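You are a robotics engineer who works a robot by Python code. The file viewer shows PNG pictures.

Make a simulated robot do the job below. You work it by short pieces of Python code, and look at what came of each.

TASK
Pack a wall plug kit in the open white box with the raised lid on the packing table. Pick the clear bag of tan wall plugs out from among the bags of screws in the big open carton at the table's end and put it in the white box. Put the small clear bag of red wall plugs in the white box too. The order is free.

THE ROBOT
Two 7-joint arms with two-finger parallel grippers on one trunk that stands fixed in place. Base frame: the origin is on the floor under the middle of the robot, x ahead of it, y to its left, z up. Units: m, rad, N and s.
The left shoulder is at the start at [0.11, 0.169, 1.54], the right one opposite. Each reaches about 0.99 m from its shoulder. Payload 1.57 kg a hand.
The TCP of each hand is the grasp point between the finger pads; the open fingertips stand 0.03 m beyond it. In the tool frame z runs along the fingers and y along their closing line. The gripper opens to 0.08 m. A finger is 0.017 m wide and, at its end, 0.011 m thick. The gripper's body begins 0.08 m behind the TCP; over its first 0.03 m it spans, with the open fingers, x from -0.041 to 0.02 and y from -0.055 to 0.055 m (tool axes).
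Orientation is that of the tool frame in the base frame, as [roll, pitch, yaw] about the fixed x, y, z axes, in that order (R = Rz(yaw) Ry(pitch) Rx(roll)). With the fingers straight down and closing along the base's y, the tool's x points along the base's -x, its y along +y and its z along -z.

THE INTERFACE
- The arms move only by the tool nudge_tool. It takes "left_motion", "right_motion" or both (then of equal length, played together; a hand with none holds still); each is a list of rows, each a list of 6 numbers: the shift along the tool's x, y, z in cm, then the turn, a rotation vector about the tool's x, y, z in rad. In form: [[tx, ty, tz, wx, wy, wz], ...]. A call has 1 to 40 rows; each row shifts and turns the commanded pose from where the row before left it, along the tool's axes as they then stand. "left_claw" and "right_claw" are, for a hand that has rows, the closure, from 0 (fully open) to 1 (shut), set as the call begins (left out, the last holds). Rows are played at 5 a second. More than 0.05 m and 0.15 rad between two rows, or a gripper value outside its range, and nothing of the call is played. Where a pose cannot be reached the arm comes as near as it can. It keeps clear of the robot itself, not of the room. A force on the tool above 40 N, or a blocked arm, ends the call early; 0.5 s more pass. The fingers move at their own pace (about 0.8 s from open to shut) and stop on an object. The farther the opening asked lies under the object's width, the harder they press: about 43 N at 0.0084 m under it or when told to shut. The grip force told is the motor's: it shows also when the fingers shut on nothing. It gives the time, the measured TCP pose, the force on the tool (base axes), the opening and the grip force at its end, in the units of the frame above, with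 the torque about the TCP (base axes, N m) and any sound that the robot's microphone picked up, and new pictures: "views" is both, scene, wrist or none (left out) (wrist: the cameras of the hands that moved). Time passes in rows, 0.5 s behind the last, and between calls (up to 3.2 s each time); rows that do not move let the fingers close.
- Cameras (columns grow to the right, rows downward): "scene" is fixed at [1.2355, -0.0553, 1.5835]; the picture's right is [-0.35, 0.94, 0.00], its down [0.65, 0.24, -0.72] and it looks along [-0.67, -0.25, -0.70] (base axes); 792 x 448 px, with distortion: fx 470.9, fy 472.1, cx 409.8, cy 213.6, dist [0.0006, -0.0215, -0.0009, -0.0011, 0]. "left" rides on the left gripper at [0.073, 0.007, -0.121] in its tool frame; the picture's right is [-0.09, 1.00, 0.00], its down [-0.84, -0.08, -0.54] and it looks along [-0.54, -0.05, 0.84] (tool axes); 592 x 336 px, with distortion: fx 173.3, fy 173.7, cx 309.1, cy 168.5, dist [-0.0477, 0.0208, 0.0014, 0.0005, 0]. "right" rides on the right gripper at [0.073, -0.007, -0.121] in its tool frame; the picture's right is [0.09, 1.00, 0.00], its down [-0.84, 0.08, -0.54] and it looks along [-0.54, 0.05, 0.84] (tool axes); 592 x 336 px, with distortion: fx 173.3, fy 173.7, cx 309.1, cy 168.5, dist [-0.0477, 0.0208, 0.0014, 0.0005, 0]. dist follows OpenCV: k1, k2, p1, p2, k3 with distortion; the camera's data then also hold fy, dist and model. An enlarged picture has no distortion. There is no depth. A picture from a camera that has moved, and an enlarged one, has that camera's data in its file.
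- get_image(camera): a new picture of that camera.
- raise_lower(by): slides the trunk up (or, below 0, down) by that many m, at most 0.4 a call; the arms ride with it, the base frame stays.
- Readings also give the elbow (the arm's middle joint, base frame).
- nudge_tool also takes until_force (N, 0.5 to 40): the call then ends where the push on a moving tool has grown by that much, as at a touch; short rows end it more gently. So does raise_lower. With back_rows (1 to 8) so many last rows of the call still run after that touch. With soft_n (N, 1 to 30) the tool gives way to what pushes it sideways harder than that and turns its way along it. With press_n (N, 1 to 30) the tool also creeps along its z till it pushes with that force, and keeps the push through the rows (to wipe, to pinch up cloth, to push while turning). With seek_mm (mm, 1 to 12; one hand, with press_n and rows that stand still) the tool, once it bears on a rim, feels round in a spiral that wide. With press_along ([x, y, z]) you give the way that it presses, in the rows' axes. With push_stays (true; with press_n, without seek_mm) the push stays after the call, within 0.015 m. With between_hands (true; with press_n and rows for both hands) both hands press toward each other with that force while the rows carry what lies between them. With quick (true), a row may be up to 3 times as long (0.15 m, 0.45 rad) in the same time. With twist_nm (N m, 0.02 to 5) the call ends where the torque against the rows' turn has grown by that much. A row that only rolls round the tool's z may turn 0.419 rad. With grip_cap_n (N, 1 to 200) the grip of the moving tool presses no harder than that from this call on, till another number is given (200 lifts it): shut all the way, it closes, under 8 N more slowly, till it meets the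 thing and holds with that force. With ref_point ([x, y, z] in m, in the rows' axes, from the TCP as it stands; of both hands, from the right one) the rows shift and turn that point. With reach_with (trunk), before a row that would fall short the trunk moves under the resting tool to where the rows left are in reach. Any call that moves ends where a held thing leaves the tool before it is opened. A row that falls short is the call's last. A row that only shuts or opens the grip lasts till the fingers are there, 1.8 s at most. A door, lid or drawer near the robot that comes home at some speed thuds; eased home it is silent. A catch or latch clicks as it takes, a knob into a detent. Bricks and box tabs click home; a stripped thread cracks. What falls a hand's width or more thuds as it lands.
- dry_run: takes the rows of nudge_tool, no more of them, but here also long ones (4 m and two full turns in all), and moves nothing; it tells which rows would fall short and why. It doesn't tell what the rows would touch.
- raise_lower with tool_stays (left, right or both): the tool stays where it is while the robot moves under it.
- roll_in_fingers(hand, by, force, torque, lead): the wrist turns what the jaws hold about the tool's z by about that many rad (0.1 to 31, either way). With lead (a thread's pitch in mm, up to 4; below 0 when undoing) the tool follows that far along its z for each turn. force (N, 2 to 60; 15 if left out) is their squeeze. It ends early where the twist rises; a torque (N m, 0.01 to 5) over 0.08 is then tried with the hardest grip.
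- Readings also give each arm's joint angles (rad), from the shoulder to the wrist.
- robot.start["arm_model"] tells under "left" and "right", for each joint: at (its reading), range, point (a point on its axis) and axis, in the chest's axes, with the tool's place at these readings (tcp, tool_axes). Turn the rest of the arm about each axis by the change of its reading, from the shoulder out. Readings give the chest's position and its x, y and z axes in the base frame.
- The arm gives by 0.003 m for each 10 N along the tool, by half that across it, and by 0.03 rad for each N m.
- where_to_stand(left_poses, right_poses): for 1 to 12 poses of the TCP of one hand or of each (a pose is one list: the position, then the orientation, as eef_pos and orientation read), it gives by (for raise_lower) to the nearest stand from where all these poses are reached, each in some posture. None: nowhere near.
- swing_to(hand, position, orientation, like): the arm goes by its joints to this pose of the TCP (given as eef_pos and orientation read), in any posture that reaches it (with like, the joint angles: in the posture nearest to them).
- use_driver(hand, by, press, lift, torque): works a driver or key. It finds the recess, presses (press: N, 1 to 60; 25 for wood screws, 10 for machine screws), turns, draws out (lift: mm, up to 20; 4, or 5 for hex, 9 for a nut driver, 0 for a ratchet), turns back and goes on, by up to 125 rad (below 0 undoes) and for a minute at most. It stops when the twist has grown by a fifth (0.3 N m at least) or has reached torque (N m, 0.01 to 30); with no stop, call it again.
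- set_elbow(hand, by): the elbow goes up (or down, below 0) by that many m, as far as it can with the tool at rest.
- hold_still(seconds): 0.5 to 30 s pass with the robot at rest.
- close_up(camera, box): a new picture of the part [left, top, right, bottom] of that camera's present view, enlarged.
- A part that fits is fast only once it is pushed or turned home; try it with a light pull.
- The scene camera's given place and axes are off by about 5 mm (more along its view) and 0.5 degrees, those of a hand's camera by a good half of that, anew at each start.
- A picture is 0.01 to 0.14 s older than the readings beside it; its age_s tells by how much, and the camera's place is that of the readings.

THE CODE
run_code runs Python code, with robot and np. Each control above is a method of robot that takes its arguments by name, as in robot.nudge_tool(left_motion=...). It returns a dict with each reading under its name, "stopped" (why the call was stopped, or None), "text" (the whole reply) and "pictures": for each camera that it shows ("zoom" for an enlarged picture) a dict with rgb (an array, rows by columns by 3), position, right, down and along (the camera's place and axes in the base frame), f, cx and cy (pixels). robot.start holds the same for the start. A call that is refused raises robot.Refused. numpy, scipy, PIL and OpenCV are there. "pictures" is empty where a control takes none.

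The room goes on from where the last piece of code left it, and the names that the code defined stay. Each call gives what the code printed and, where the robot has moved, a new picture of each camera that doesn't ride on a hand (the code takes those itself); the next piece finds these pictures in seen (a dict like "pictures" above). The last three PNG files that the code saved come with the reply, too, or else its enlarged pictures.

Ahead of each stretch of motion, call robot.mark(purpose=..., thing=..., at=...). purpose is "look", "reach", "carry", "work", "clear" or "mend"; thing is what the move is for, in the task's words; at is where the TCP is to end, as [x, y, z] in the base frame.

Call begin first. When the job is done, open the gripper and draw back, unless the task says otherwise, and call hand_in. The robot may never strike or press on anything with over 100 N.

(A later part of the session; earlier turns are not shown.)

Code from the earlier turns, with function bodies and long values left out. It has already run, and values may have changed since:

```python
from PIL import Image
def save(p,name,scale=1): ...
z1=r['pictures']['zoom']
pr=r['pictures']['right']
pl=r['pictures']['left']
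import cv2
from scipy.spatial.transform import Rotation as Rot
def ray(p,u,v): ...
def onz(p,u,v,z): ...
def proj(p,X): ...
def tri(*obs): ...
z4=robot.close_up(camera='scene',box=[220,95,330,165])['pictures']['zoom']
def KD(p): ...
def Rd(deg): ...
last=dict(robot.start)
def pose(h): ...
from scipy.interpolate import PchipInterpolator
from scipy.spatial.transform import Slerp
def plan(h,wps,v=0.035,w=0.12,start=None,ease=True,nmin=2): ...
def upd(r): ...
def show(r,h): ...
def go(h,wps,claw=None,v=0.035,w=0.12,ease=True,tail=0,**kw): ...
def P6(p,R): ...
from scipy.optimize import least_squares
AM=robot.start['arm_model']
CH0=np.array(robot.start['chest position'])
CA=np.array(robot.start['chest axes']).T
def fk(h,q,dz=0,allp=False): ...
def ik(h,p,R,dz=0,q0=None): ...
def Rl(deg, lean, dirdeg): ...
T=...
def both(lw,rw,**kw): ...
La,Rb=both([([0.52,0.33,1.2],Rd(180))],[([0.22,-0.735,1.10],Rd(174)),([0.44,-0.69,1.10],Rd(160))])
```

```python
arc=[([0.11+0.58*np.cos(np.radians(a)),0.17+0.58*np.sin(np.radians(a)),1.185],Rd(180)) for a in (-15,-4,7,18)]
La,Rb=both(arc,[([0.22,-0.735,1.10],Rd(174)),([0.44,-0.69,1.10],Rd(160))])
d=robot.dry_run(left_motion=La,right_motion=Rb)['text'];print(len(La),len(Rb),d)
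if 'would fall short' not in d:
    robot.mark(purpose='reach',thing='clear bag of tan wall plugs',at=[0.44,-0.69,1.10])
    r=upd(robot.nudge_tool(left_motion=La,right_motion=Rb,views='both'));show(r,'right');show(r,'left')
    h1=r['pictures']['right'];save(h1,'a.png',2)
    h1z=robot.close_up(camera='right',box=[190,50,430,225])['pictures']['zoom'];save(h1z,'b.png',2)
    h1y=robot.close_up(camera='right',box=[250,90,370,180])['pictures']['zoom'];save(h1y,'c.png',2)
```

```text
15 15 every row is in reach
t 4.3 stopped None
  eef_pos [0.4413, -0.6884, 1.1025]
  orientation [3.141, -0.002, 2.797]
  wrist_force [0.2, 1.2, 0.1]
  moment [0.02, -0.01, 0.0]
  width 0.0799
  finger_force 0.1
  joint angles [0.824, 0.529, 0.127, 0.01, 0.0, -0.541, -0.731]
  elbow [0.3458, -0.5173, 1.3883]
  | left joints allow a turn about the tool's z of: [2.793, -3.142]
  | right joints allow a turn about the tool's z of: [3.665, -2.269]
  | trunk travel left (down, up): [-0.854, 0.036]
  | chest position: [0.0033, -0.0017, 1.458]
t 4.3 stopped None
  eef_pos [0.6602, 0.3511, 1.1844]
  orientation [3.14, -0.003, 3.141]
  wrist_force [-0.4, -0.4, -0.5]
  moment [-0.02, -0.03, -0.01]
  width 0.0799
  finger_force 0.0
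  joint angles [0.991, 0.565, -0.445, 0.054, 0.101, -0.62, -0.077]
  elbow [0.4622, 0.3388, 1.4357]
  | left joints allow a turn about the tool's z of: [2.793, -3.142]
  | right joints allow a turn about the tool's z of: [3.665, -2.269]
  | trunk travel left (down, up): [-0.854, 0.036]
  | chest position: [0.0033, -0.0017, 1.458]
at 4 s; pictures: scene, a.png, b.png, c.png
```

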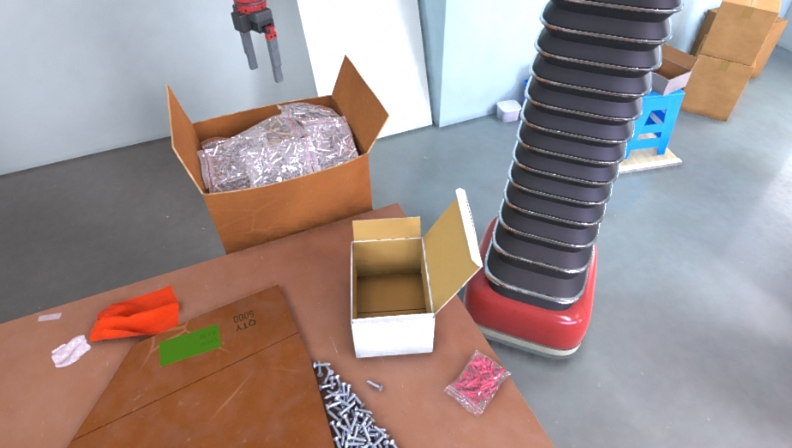

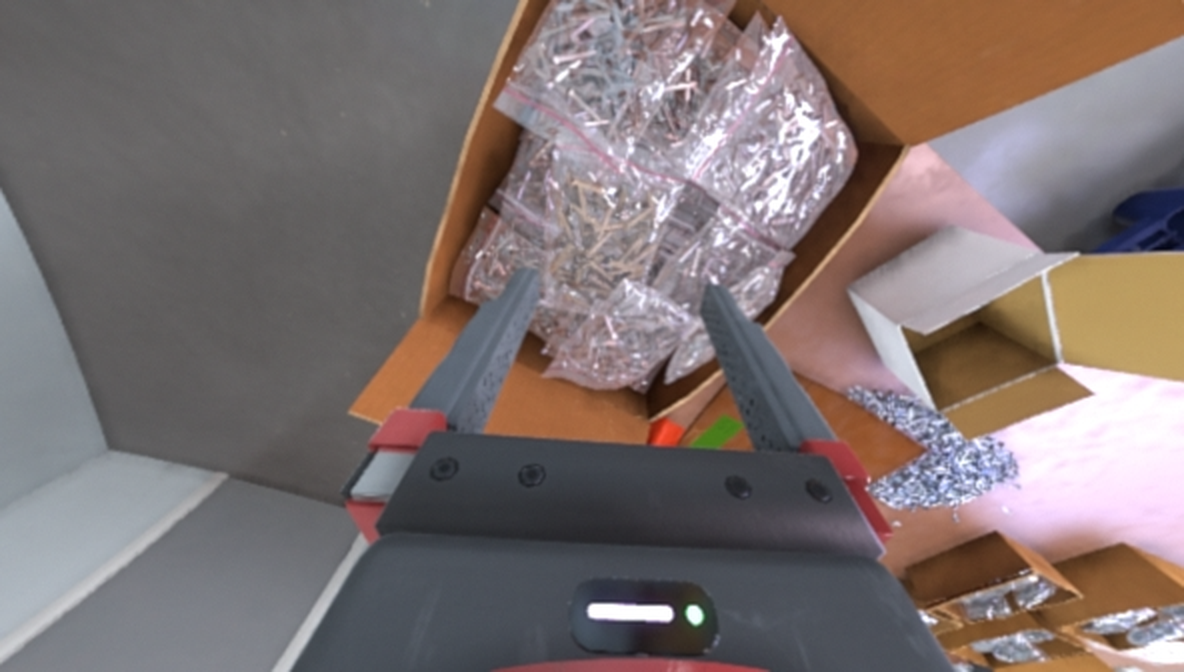

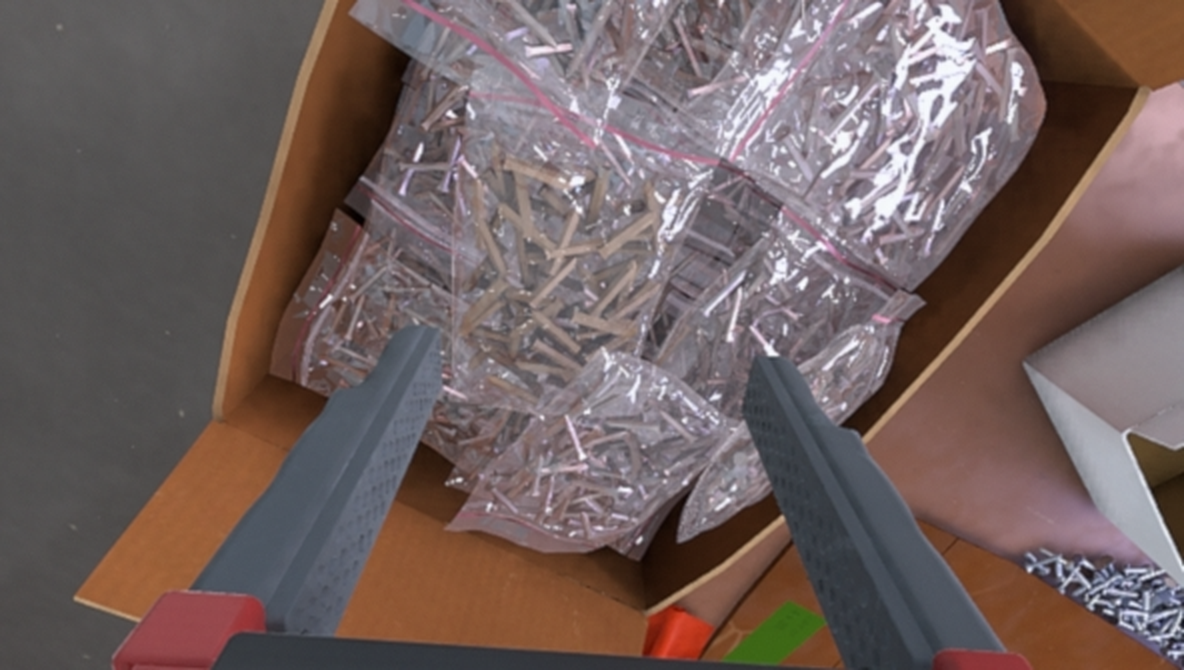

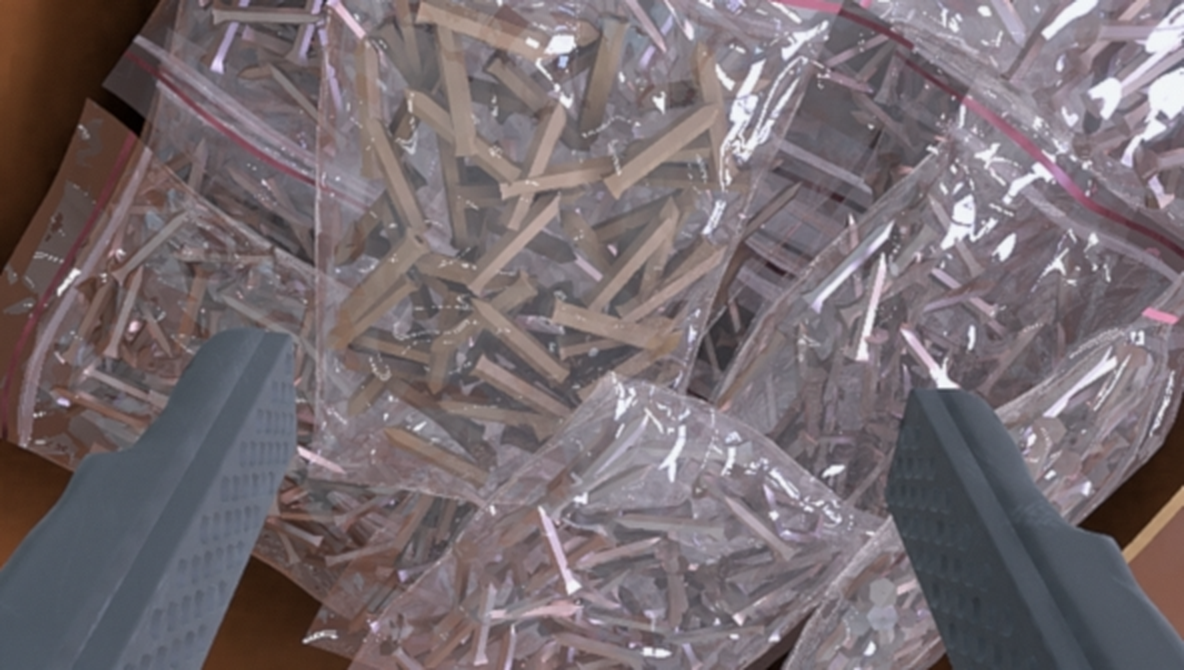

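```python
for k,a,b in [('zipA',(693,196),(470,95)),('zipB',(928,410),(720,163)),('leftbag corner',(520,337),(603,348)),('plug a',(650,240),(505,163)),('plug b',(707,308),(565,182)),('topbag corner',(650,97),(349,13)),('topbag zip end',(775,232),(594,146)),('rightbag zip end',(925,317),(732,160)),('centre zip',(936,437),(873,318))]:
    print(k,tri((z4,a[0]/1.6,a[1]/1.6),(h1z,b[0]/2,b[1]/2)))
print('carton nearR',tri((z1,583,219),(h1z,1146/2,88/2)),'nearL',tri((z1,234,308),(h1z,648/2,613/2)),'farL',tri((z1,210,157),(h1z,217/2,420/2)))
h1x=robot.close_up(camera='right',box=[265,65,355,170])['pictures']['zoom'];save(h1x,'a.png',2.5)
z7=robot.close_up(camera='scene',box=[225,100,325,160])['pictures']['zoom'];save(z7,'b.png',2)
def ortho(p,z,x0,x1,y0,y1,s=3000):
    xs=np.arange(x0,x1,1/s);ys=np.arange(y0,y1,1/s);Y,X=np.meshgrid(ys,xs)
    uv=proj(p,np.c_[X.ravel(),Y.ravel(),np.full(X.size,z)]).reshape(X.shape+(2,)).astype(np.float32)
    return cv2.remap(p['rgb'],uv[...,0],uv[...,1],cv2.INTER_CUBIC)
Image.fromarray(np.hstack([ortho(h1x,0.93,0.33,0.6,-0.82,-0.58),ortho(z7,0.93,0.33,0.6,-0.82,-0.58)])).save('c.png')
```

```text
zipA (array([ 0.3776, -0.7229,  0.9319]), [0.0008, 0.0008])
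zipB (array([ 0.4283, -0.63  ,  0.923 ]), [0.0012, 0.0012])
leftbag corner (array([ 0.4822, -0.6964,  0.9621]), [0.0003, 0.0003])
plug a (array([ 0.4042, -0.7172,  0.9364]), [0.0004, 0.0004])
plug b (array([ 0.4178, -0.6953,  0.9303]), [0.0012, 0.0012])
topbag corner (array([ 0.3416, -0.7571,  0.9324]), [0.0005, 0.0005])
topbag zip end (array([ 0.4054, -0.6799,  0.9476]), [0.0009, 0.0009])
rightbag zip end (array([ 0.4239, -0.6288,  0.9467]), [0.001, 0.001])
centre zip (array([ 0.4932, -0.5838,  0.9689]), [0.0017, 0.0017])
carton nearR (array([ 0.4425, -0.4566,  0.9223]), [0.0039, 0.0039]) nearL (array([ 0.6909, -0.7175,  0.9215]), [0.0015, 0.0015]) farL (array([ 0.4865, -0.9072,  0.9272]), [0.0019, 0.0019])
at 4 s; pictures: a.png, b.png, c.png
```

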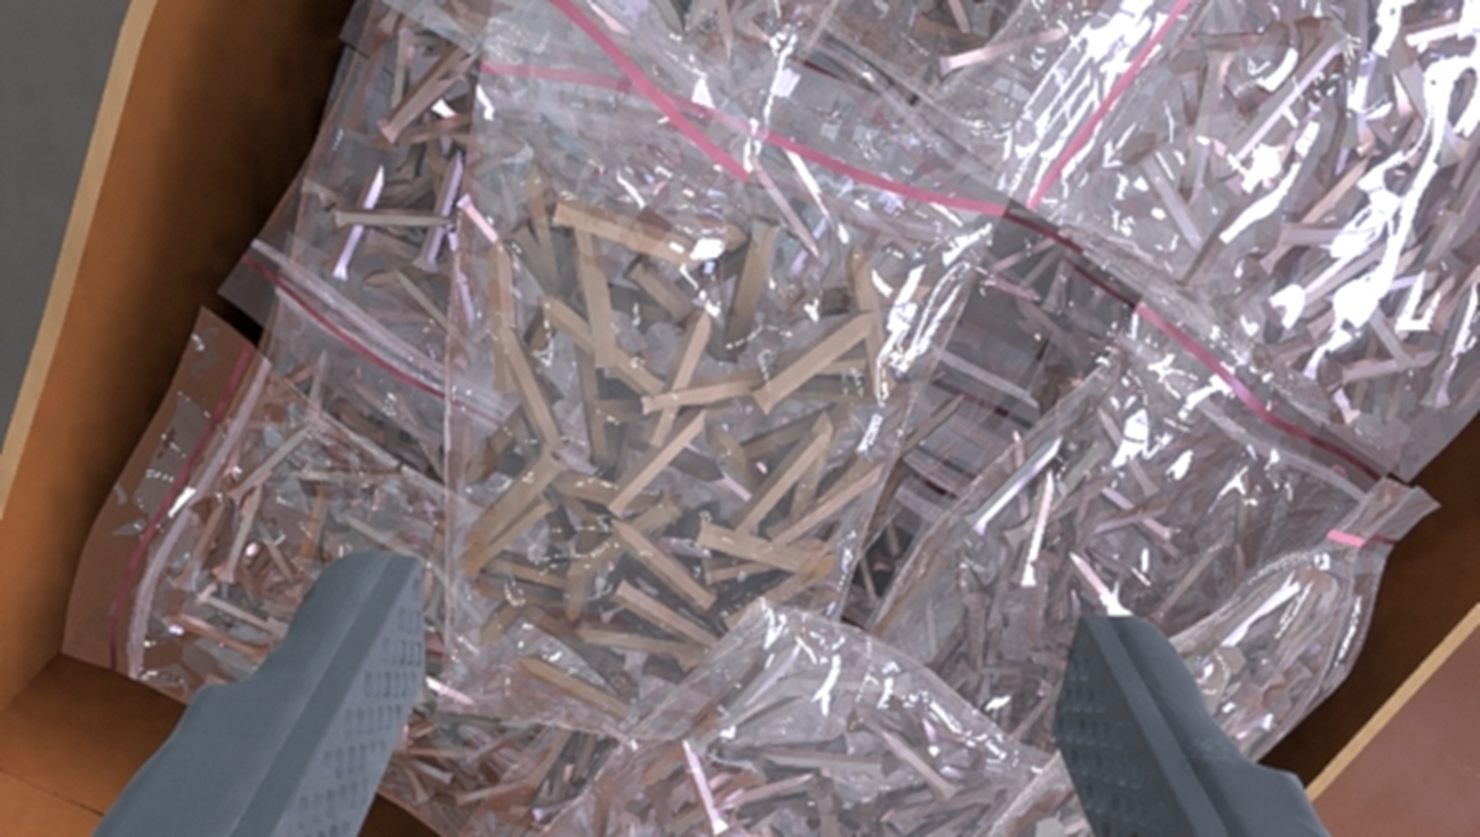

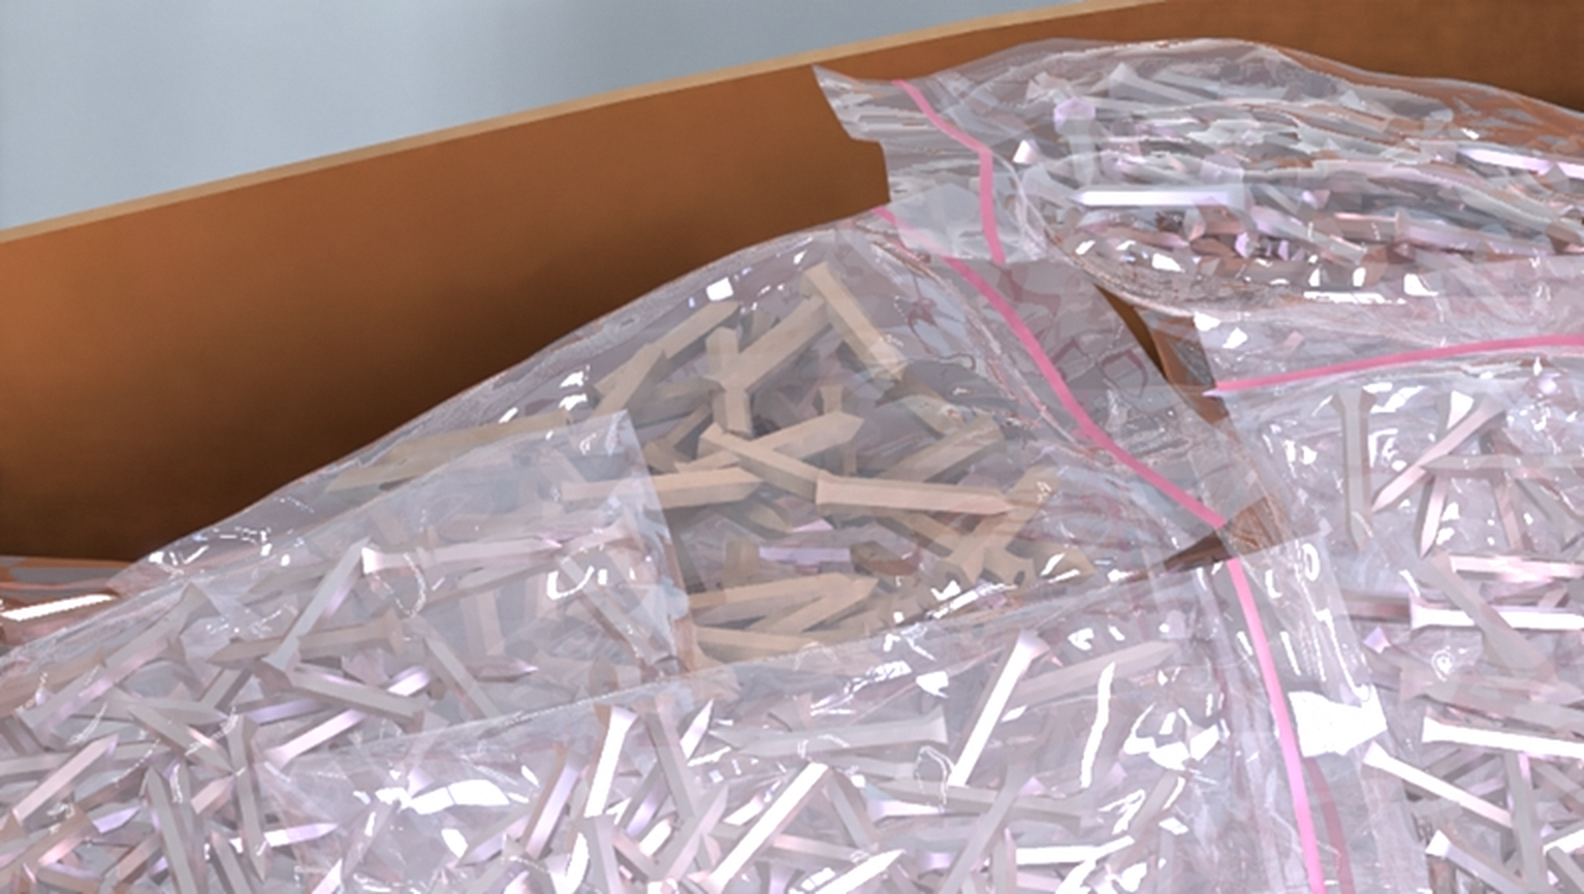

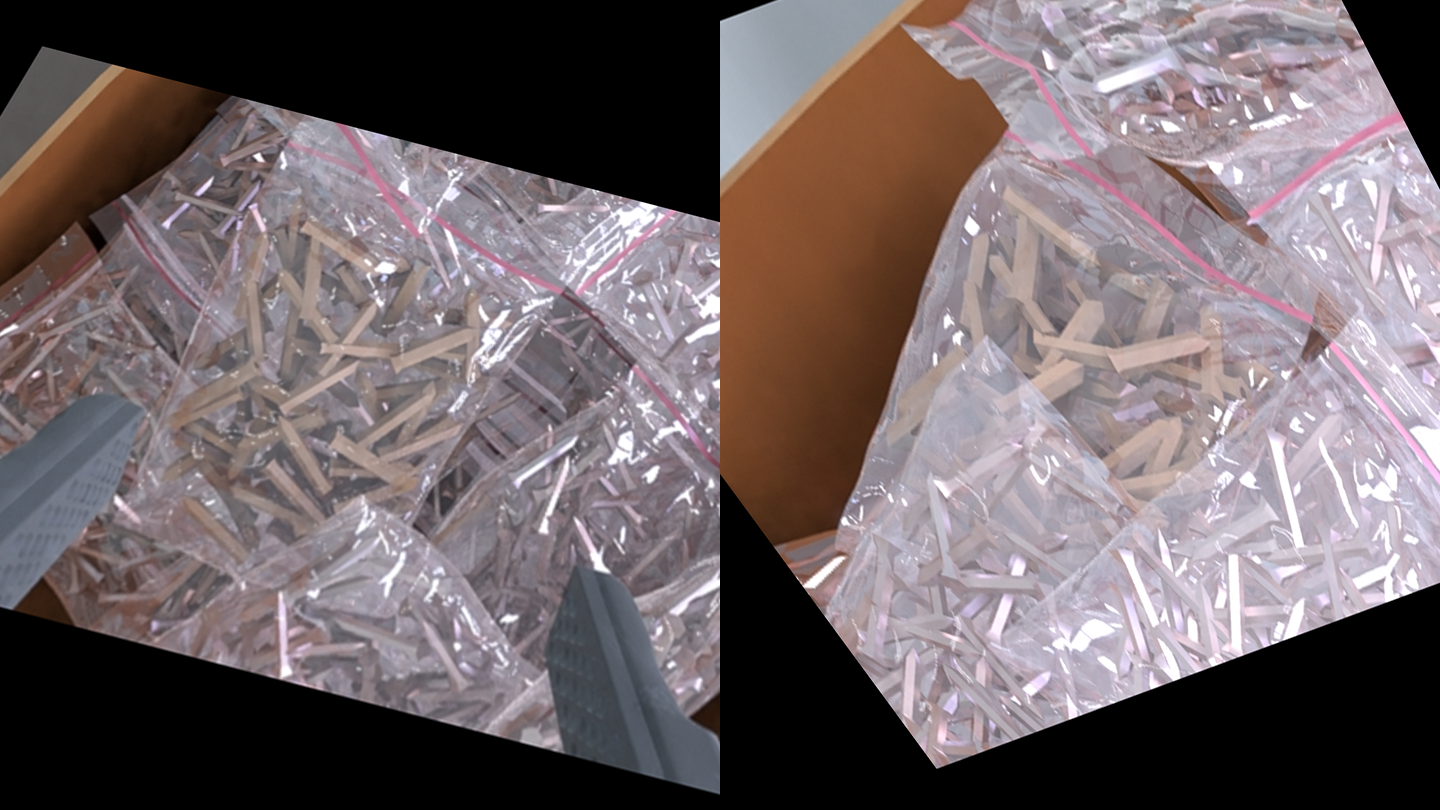

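```python
ea=np.array([np.cos(np.radians(-27)),np.sin(np.radians(-27)),0]);eb=np.array([-ea[1],ea[0],0]);c0=np.array([0.455,-0.708,0])
for a,b in [((818,490),(760,403)),((1015,505),(873,318)),((705,438),(645,403)),((563,490),(613,508)),((760,483),(703,418)),((862,420),(708,315)),((875,585),(828,425)),((330,487),(470,540)),((738,305),(497,245)),((105,575),(440,700)),((815,268),(558,210)),((1045,470),(858,252)),((660,345),(508,328)),((878,208),(482,67)),((1222,525),(1005,212))]:
    X,e=tri((z7,a[0]/2,a[1]/2),(h1x,b[0]/2.5,b[1]/2.5));print(b,X,e[0],'along',round((X-c0)@ea,3),'across',round((X-c0)@eb,3))
for b,z in [((452,300),.925),((448,420),.92),((448,560),.915),((950,330),.91),((895,450),.905),((850,580),.9)]:
    X=onz(h1x,b[0]/2.5,b[1]/2.5,z);print('edge',b,X.round(3),'along',round((X-c0)@ea,3),'across',round((X-c0)@eb,3))
```

```text
(760, 403) [ 0.4516 -0.6884  0.9307] 0.0002 along -0.012 across 0.016
(873, 318) [ 0.4407 -0.6605  0.9273] 0.0014 along -0.034 across 0.036
(645, 403) [ 0.4456 -0.7125  0.9312] 0.0004 along -0.006 across -0.008
(613, 508) [ 0.4661 -0.7261  0.931 ] 0.0005 along 0.018 across -0.011
(703, 418) [ 0.4516 -0.7004  0.9293] 0.0009 along -0.006 across 0.005
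(708, 315) [ 0.4312 -0.6938  0.9301] 0.0009 along -0.028 across 0.002
(828, 425) [ 0.4618 -0.6746  0.9222] 0.0012 along -0.009 across 0.033
(470, 540) [ 0.4698 -0.7653  0.9234] 0.0045 along 0.039 across -0.044
(497, 245) [ 0.4078 -0.7316  0.9295] 0.0005 along -0.031 across -0.042
(440, 700) [ 0.5055 -0.7851  0.9249] 0.0027 along 0.08 across -0.046
(558, 210) [ 0.404  -0.7168  0.9377] 0.0001 along -0.041 across -0.031
(858, 252) [ 0.4281 -0.6616  0.9258] 0.0005 along -0.045 across 0.029
(508, 328) [ 0.4238 -0.7354  0.9305] 0.0002 along -0.015 across -0.039
(482, 67) [ 0.3774 -0.7229  0.9322] 0.0008 along -0.062 across -0.049
(1005, 212) [ 0.4283 -0.6302  0.9224] 0.0014 along -0.059 across 0.057
edge (452, 300) [ 0.416 -0.746  0.925] along -0.017 across -0.051
edge (448, 420) [ 0.441 -0.757  0.92 ] along 0.01 across -0.05
edge (448, 560) [ 0.473 -0.77   0.915] along 0.045 across -0.047
edge (950, 330) [ 0.452 -0.645  0.91 ] along -0.031 across 0.055
edge (895, 450) [ 0.478 -0.662  0.905] along -0.001 across 0.052
edge (850, 580) [ 0.509 -0.679  0.9  ] along 0.035 across 0.051
at 4 s; pictures: none, as the robot has not moved
```

```python
Rt=Rl(153,10,-60)
q=last['right_joint angles']
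for z,dz in ((1.09,0),(0.92,-0.12),(0.92,-0.17)): print(ik('right',np.array([0.449,-0.699,z]),Rt,dz,q))
robot.mark(purpose='reach',thing='clear bag of tan wall plugs',at=[0.449,-0.699,0.98])
r=go('right',[([0.449,-0.699,1.095],Rt)])
r=upd(robot.raise_lower(by=-0.115));show(r,'right')
h2=robot.get_image(camera='right')['pictures']['right'];save(h2,'a.png',2)
h2z=robot.close_up(camera='right',box=[220,70,400,200])['pictures']['zoom'];save(h2z,'b.png',2.5)
z8=robot.close_up(camera='scene',box=[215,85,335,165])['pictures']['zoom'];save(z8,'c.png',2)
```

```text
(array([ 0.74931695,  0.55005848,  0.15176735, -0.05004417, -0.02349934,
       -0.42373452, -0.57809024]), np.float64(1.5098424280690053e-06))
(array([ 0.73954604,  0.50088919,  0.15813361, -0.0170214 ,  0.02338536,
       -0.42092525, -0.58743548]), np.float64(2.530021876733084e-06))
(array([ 0.75068484,  0.55010668,  0.15076663, -0.05017249, -0.02350207,
       -0.42362712, -0.57743982]), np.float64(4.96514844214884e-06))
t 5.6 stopped None
  eef_pos [0.4482, -0.6996, 1.092]
  orientation [-3.052, 0.149, 2.674]
  wrist_force [-0.4, -1.0, -0.2]
  moment [0.0, 0.0, -0.03]
  width 0.0799
  finger_force 0.0
  joint angles [0.414, 0.517, 0.401, 0.009, 0.051, -0.473, -0.744]
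  elbow [0.3554, -0.4818, 1.375]
  | right joints allow a turn about the tool's z of: [3.665, -2.443]
  | trunk travel left (down, up): [-0.854, 0.036]
  | chest position: [0.0034, -0.0016, 1.458]
t 7.5 stopped None
  eef_pos [0.4471, -0.6991, 0.9786]
  orientation [-3.047, 0.151, 2.676]
  wrist_force [-0.7, -0.6, 0.5]
  moment [0.02, 0.01, 0.03]
  width 0.0799
  finger_force 0.1
  joint angles [0.407, 0.518, 0.405, 0.007, 0.045, -0.471, -0.747]
  elbow [0.3544, -0.4797, 1.2599]
  | trunk travel left (down, up): [-0.739, 0.151]
  | chest position: [0.0039, -0.0008, 1.3405]
at 7 s; pictures: scene, a.png, b.png, c.png
```

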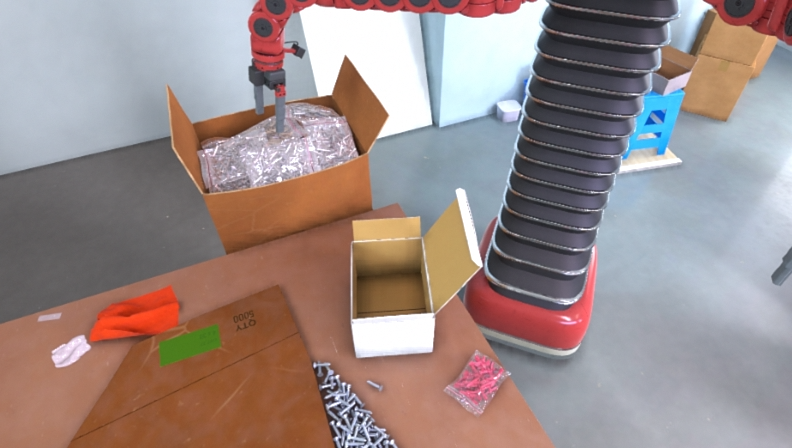

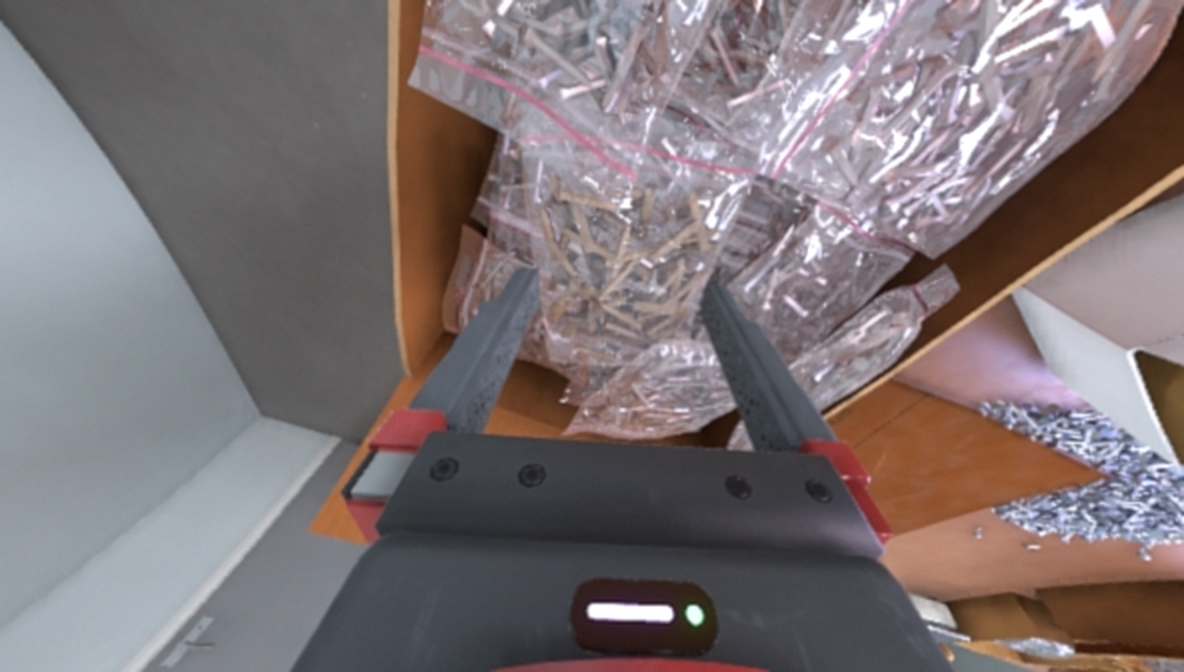

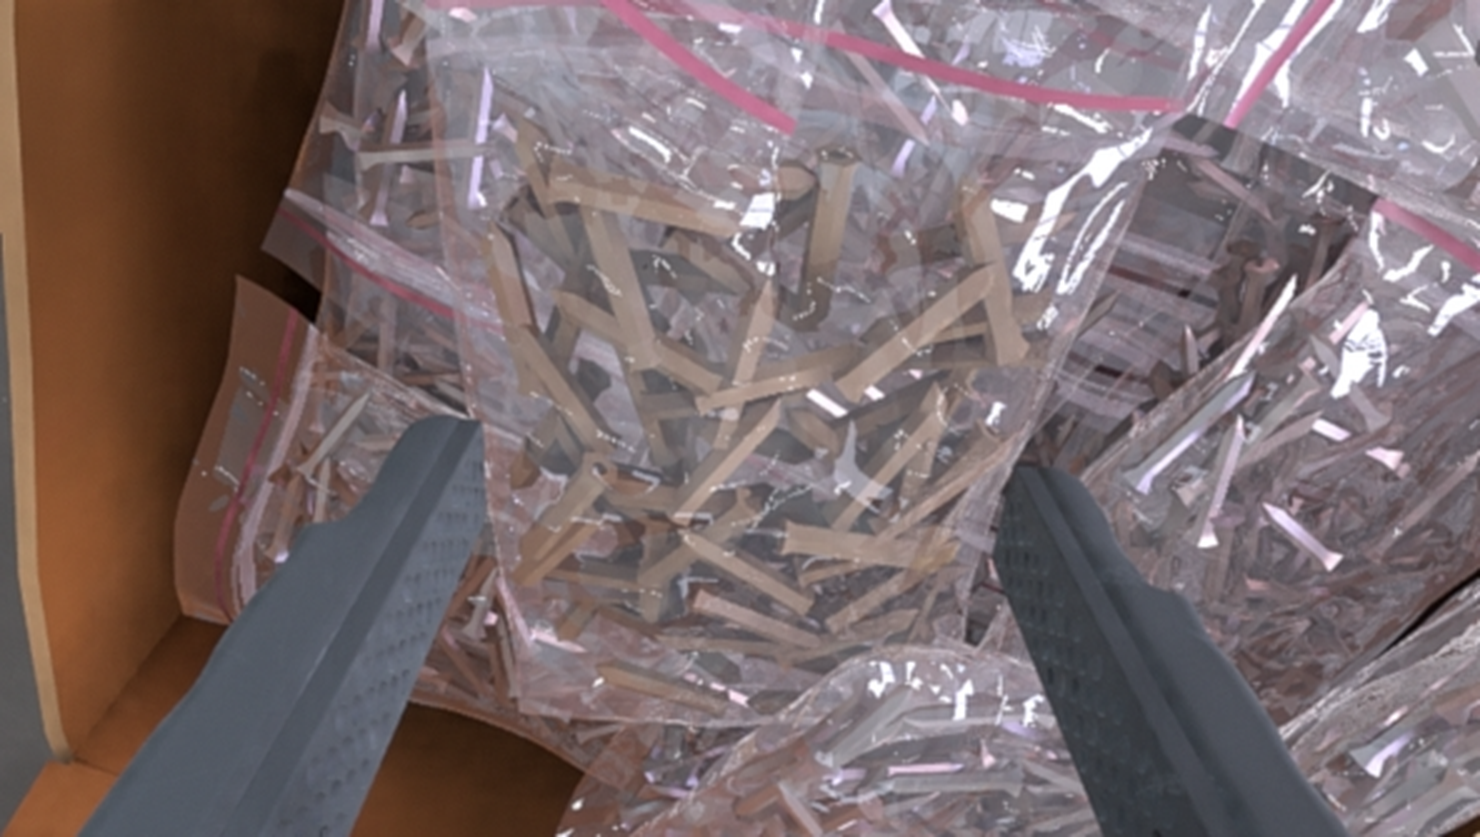

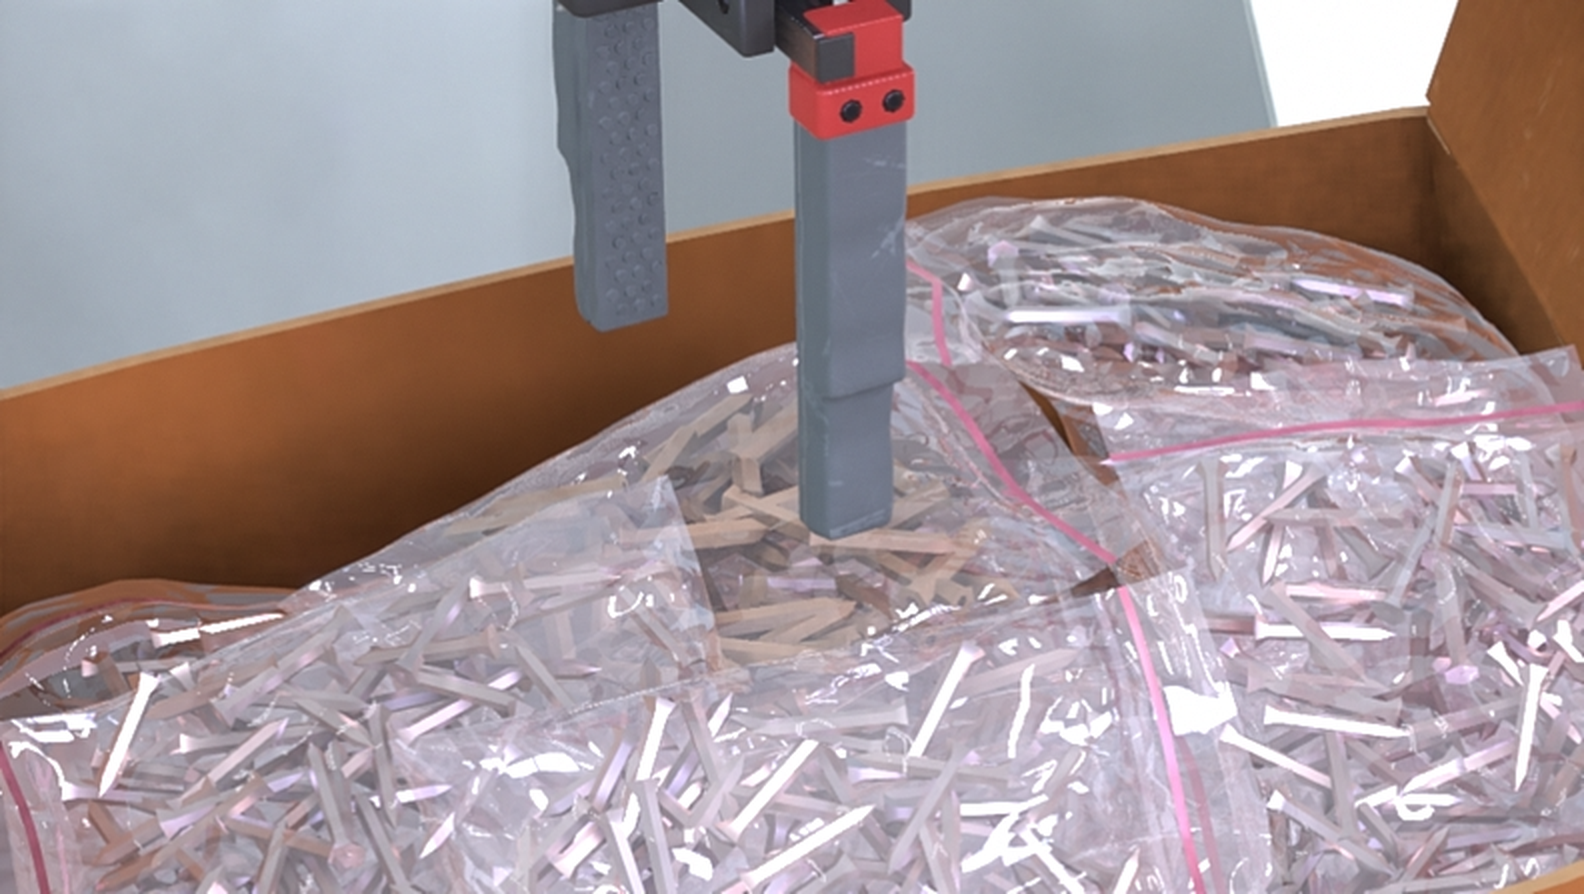

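```python
p,R=pose('right')
for s in (-1,1):
    for x in (-0.0085,0.0085):
        X=p+R.apply([x,s*0.04,0.03]);print(X.round(4),(proj(h2z,X)*2.5).round(),(proj(z8,X)*2).round(),round((X-c0)@ea,3),round((X-c0)@eb,3))
for a,b in [((842,390),(760,403)),((990,268),(873,318)),((700,403),(645,403)),((683,505),(613,508)),((783,538),(700,535)),((518,577),(470,565)),((553,185),(558,210)),((1183,105),(1005,212)),((936,387),(828,425)),((1012,358),(880,395))]:
    X,e=tri((h2z,a[0]/2.5,a[1]/2.5),(h1x,b[0]/2.5,b[1]/2.5));print(b,X,e[0],'along',round((X-c0)@ea,3),'across',round((X-c0)@eb,3))
for b,z in [((455,300),.92),((470,400),.92),((1085,320),.91),((1045,400),.91)]:
    X=onz(h2z,b[0]/2.5,b[1]/2.5,z);print('edge',b,X.round(3),'along',round((X-c0)@ea,3),'across',round((X-c0)@eb,3))
```

```text
[ 0.439  -0.7427  0.9541] [[468. 522.]] [[604. 364.]] 0.001 -0.038
[ 0.4239 -0.7352  0.9515] [[463. 417.]] [[675. 345.]] -0.015 -0.038
[ 0.4757 -0.6721  0.9466] [[980. 564.]] [[802. 549.]] 0.002 0.041
[ 0.4607 -0.6645  0.9441] [[1004.  464.]] [[873. 528.]] -0.015 0.041
(760, 403) [ 0.4563 -0.6894  0.9139] 0.0001 along -0.007 across 0.017
(873, 318) [ 0.4465 -0.6607  0.9067] 0.0001 along -0.029 across 0.038
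(645, 403) [ 0.4498 -0.7141  0.915 ] 0.0003 along -0.002 across -0.008
(613, 508) [ 0.4747 -0.7301  0.9046] 0.0003 along 0.028 across -0.011
(700, 535) [ 0.4833 -0.7107  0.9132] 0.0 along 0.026 across 0.01
(470, 565) [ 0.4763 -0.7668  0.9128] 0.0005 along 0.046 across -0.043
(558, 210) [ 0.4067 -0.72    0.9169] 0.0001 along -0.038 across -0.033
(1005, 212) [ 0.4327 -0.6283  0.9039] 0.0005 along -0.056 across 0.061
(828, 425) [ 0.4706 -0.6759  0.8958] 0.0002 along -0.001 across 0.036
(880, 395) [ 0.4645 -0.6617  0.9044] 0.0008 along -0.013 across 0.046
edge (455, 300) [ 0.417 -0.743  0.92 ] along -0.018 across -0.049
edge (470, 400) [ 0.434 -0.751  0.92 ] along 0.001 across -0.048
edge (1085, 320) [ 0.459 -0.648  0.91 ] along -0.024 across 0.055
edge (1045, 400) [ 0.472 -0.657  0.91 ] along -0.008 across 0.053
at 7 s; pictures: none, as the robot has not moved
```

```python
robot.mark(purpose='reach',thing='clear bag of tan wall plugs',at=[0.452,-0.700,0.912])
r=go('right',[([0.452,-0.700,0.912],Rt)],v=0.008,ease=False,until_force=6,views='wrist')
h3z=robot.close_up(camera='right',box=[220,70,400,200])['pictures']['zoom'];save(h3z,'b.png',2.5)
save(r['pictures']['right'],'a.png',2)
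z8=robot.close_up(camera='scene',box=[215,85,335,165])['pictures']['zoom'];save(z8,'c.png',2)
```

```text
t 11.4 stopped None
  eef_pos [0.4518, -0.6992, 0.9144]
  orientation [-3.048, 0.145, 2.674]
  wrist_force [-1.1, 0.6, 0.2]
  moment [-0.01, 0.02, 0.0]
  width 0.0799
  finger_force 0.1
  joint angles [0.543, 0.483, 0.304, -0.007, 0.089, -0.422, -0.688]
  elbow [0.3516, -0.4899, 1.221]
  | right joints allow a turn about the tool's z of: [3.665, -2.443]
  | trunk travel left (down, up): [-0.739, 0.151]
  | chest position: [0.0042, -0.0008, 1.3404]
at 12 s; pictures: scene, b.png, a.png, c.png
```

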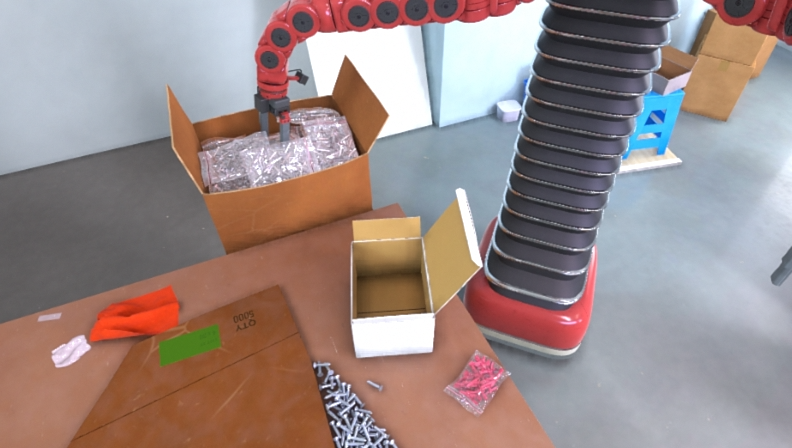

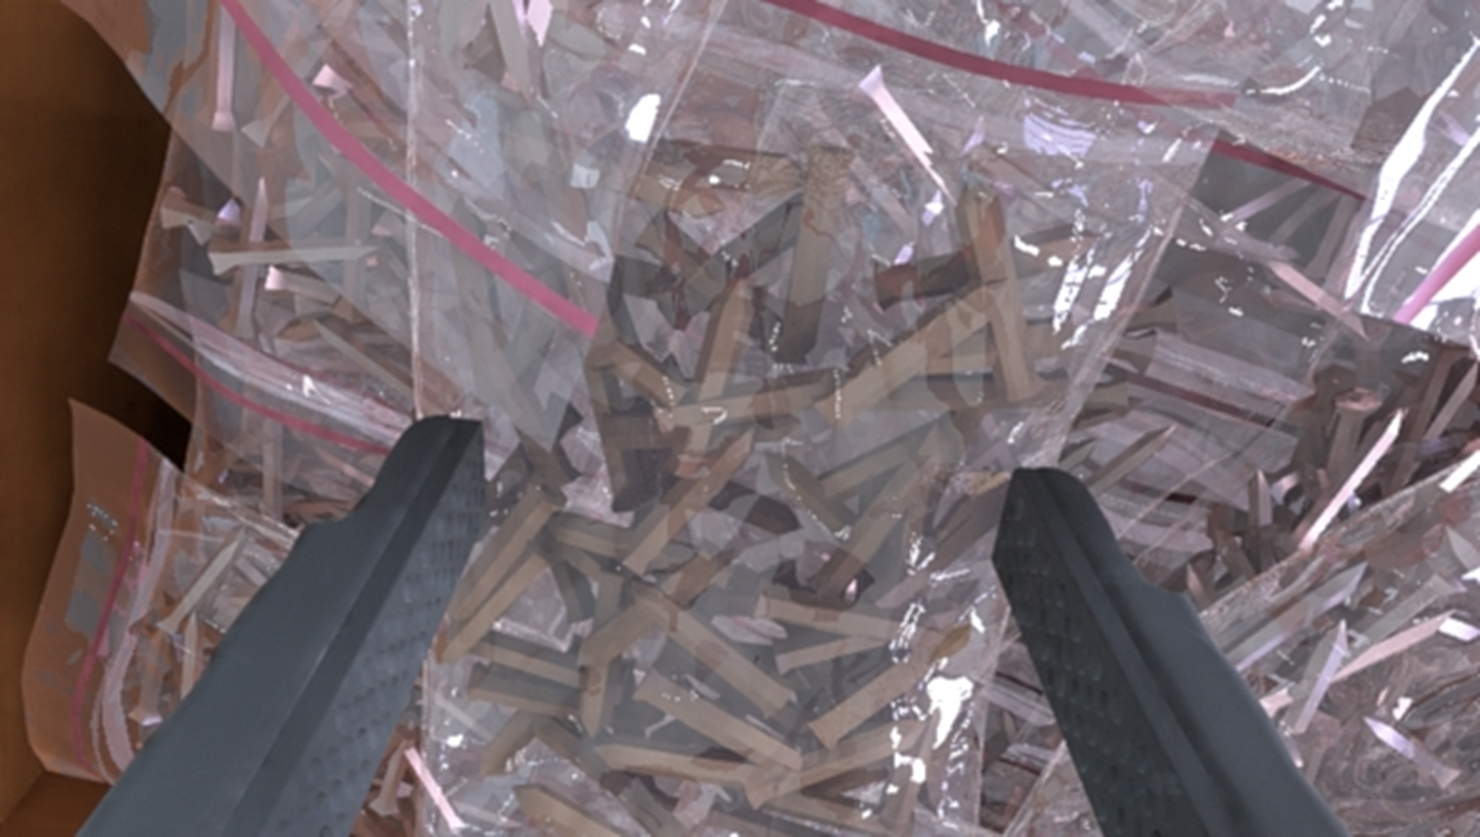

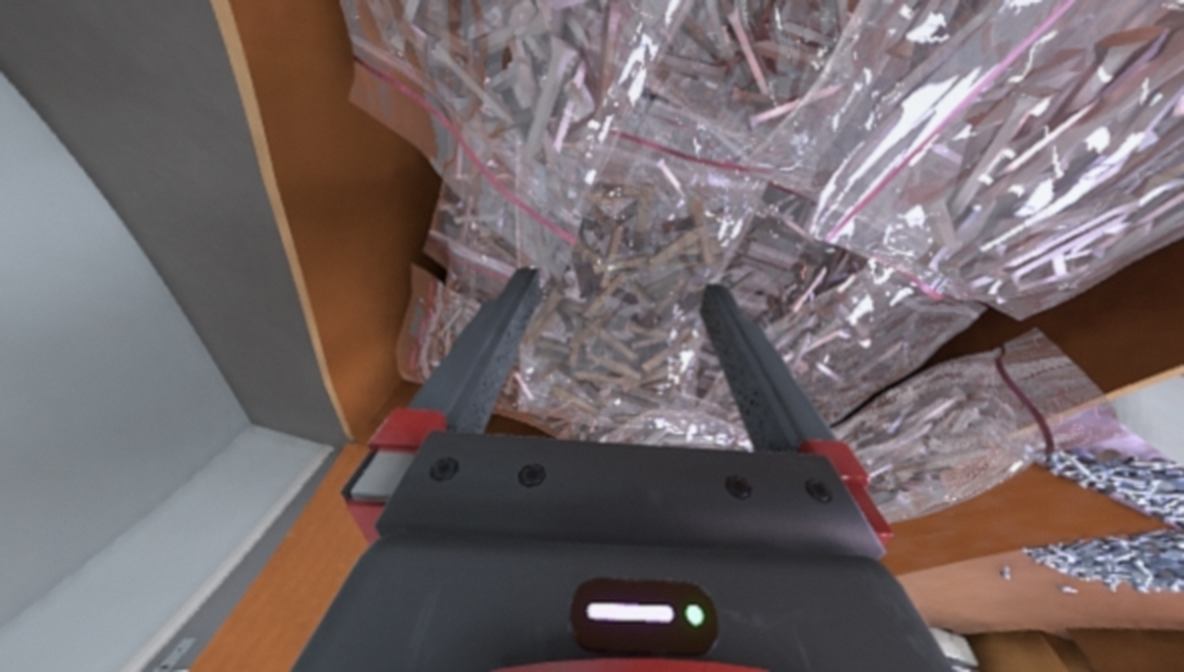

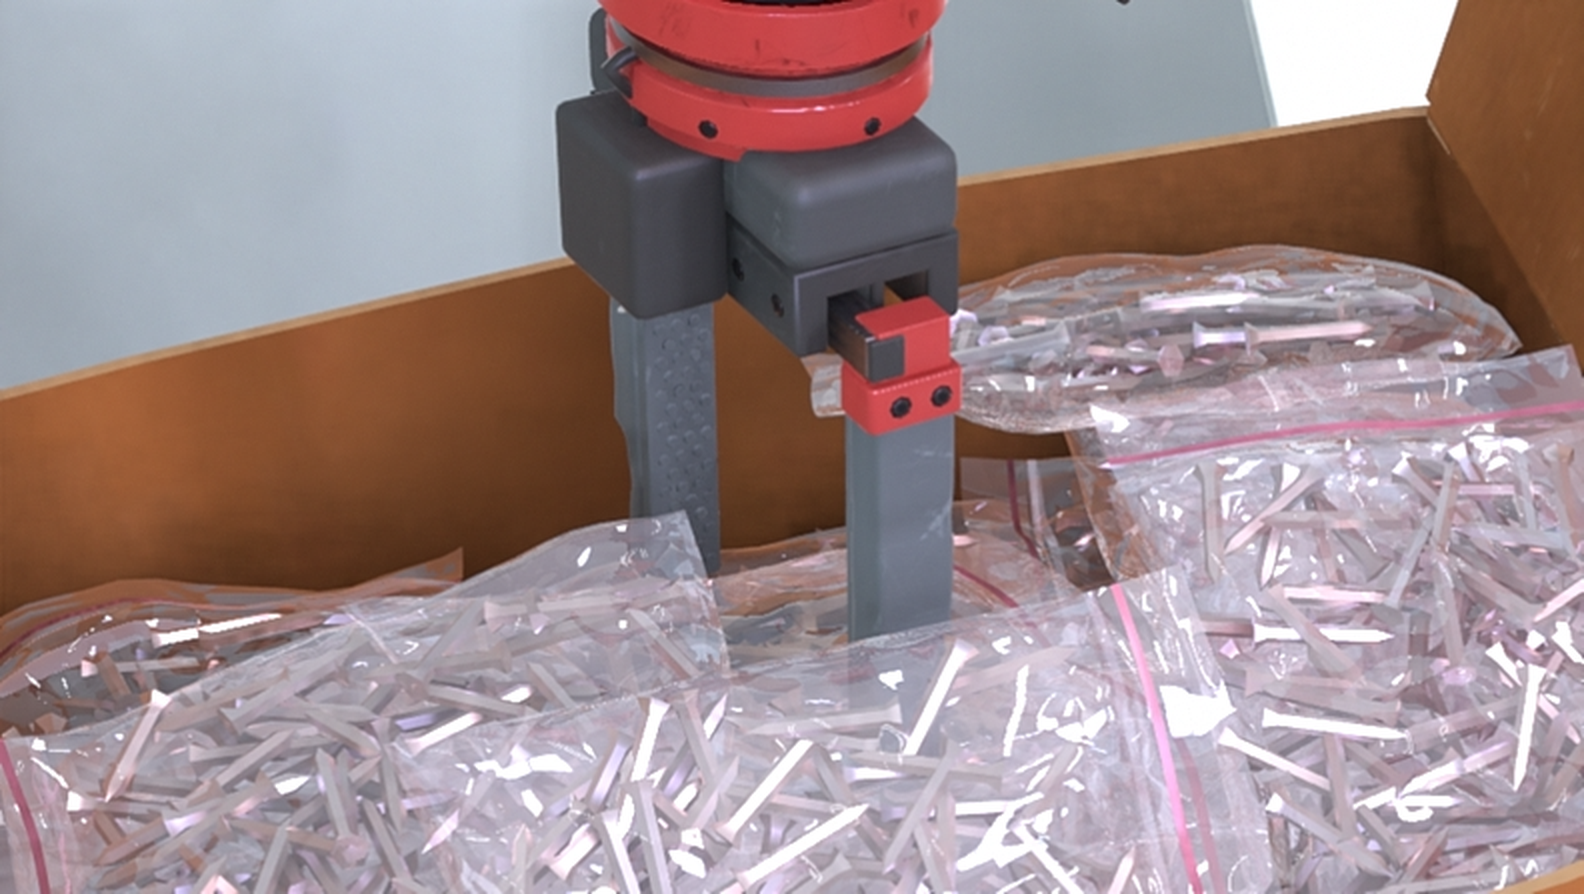

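```python
robot.mark(purpose='reach',thing='clear bag of tan wall plugs',at=[0.454,-0.703,0.889])
r=go('right',[([0.454,-0.703,0.889],Rt)],v=0.004,ease=False,until_force=5,views='wrist')
h4z=robot.close_up(camera='right',box=[220,80,400,210])['pictures']['zoom'];save(h4z,'b.png',2.5)
save(r['pictures']['right'],'a.png',2)
z8=robot.close_up(camera='scene',box=[190,90,370,200])['pictures']['zoom'];save(z8,'c.png',1.6)
```

```text
t 14.1 stopped None
  eef_pos [0.4543, -0.7031, 0.8874]
  orientation [-3.044, 0.14, 2.676]
  wrist_force [0.2, 0.8, 2.2]
  moment [0.07, -0.04, -0.01]
  width 0.0799
  finger_force 0.1
  joint angles [0.709, 0.461, 0.192, 0.007, 0.077, -0.417, -0.625]
  elbow [0.3444, -0.5003, 1.1981]
  | right joints allow a turn about the tool's z of: [3.491, -2.443]
  | trunk travel left (down, up): [-0.739, 0.151]
  | chest position: [0.0038, -0.0008, 1.3404]
at 15 s; pictures: scene, b.png, a.png, c.png
```

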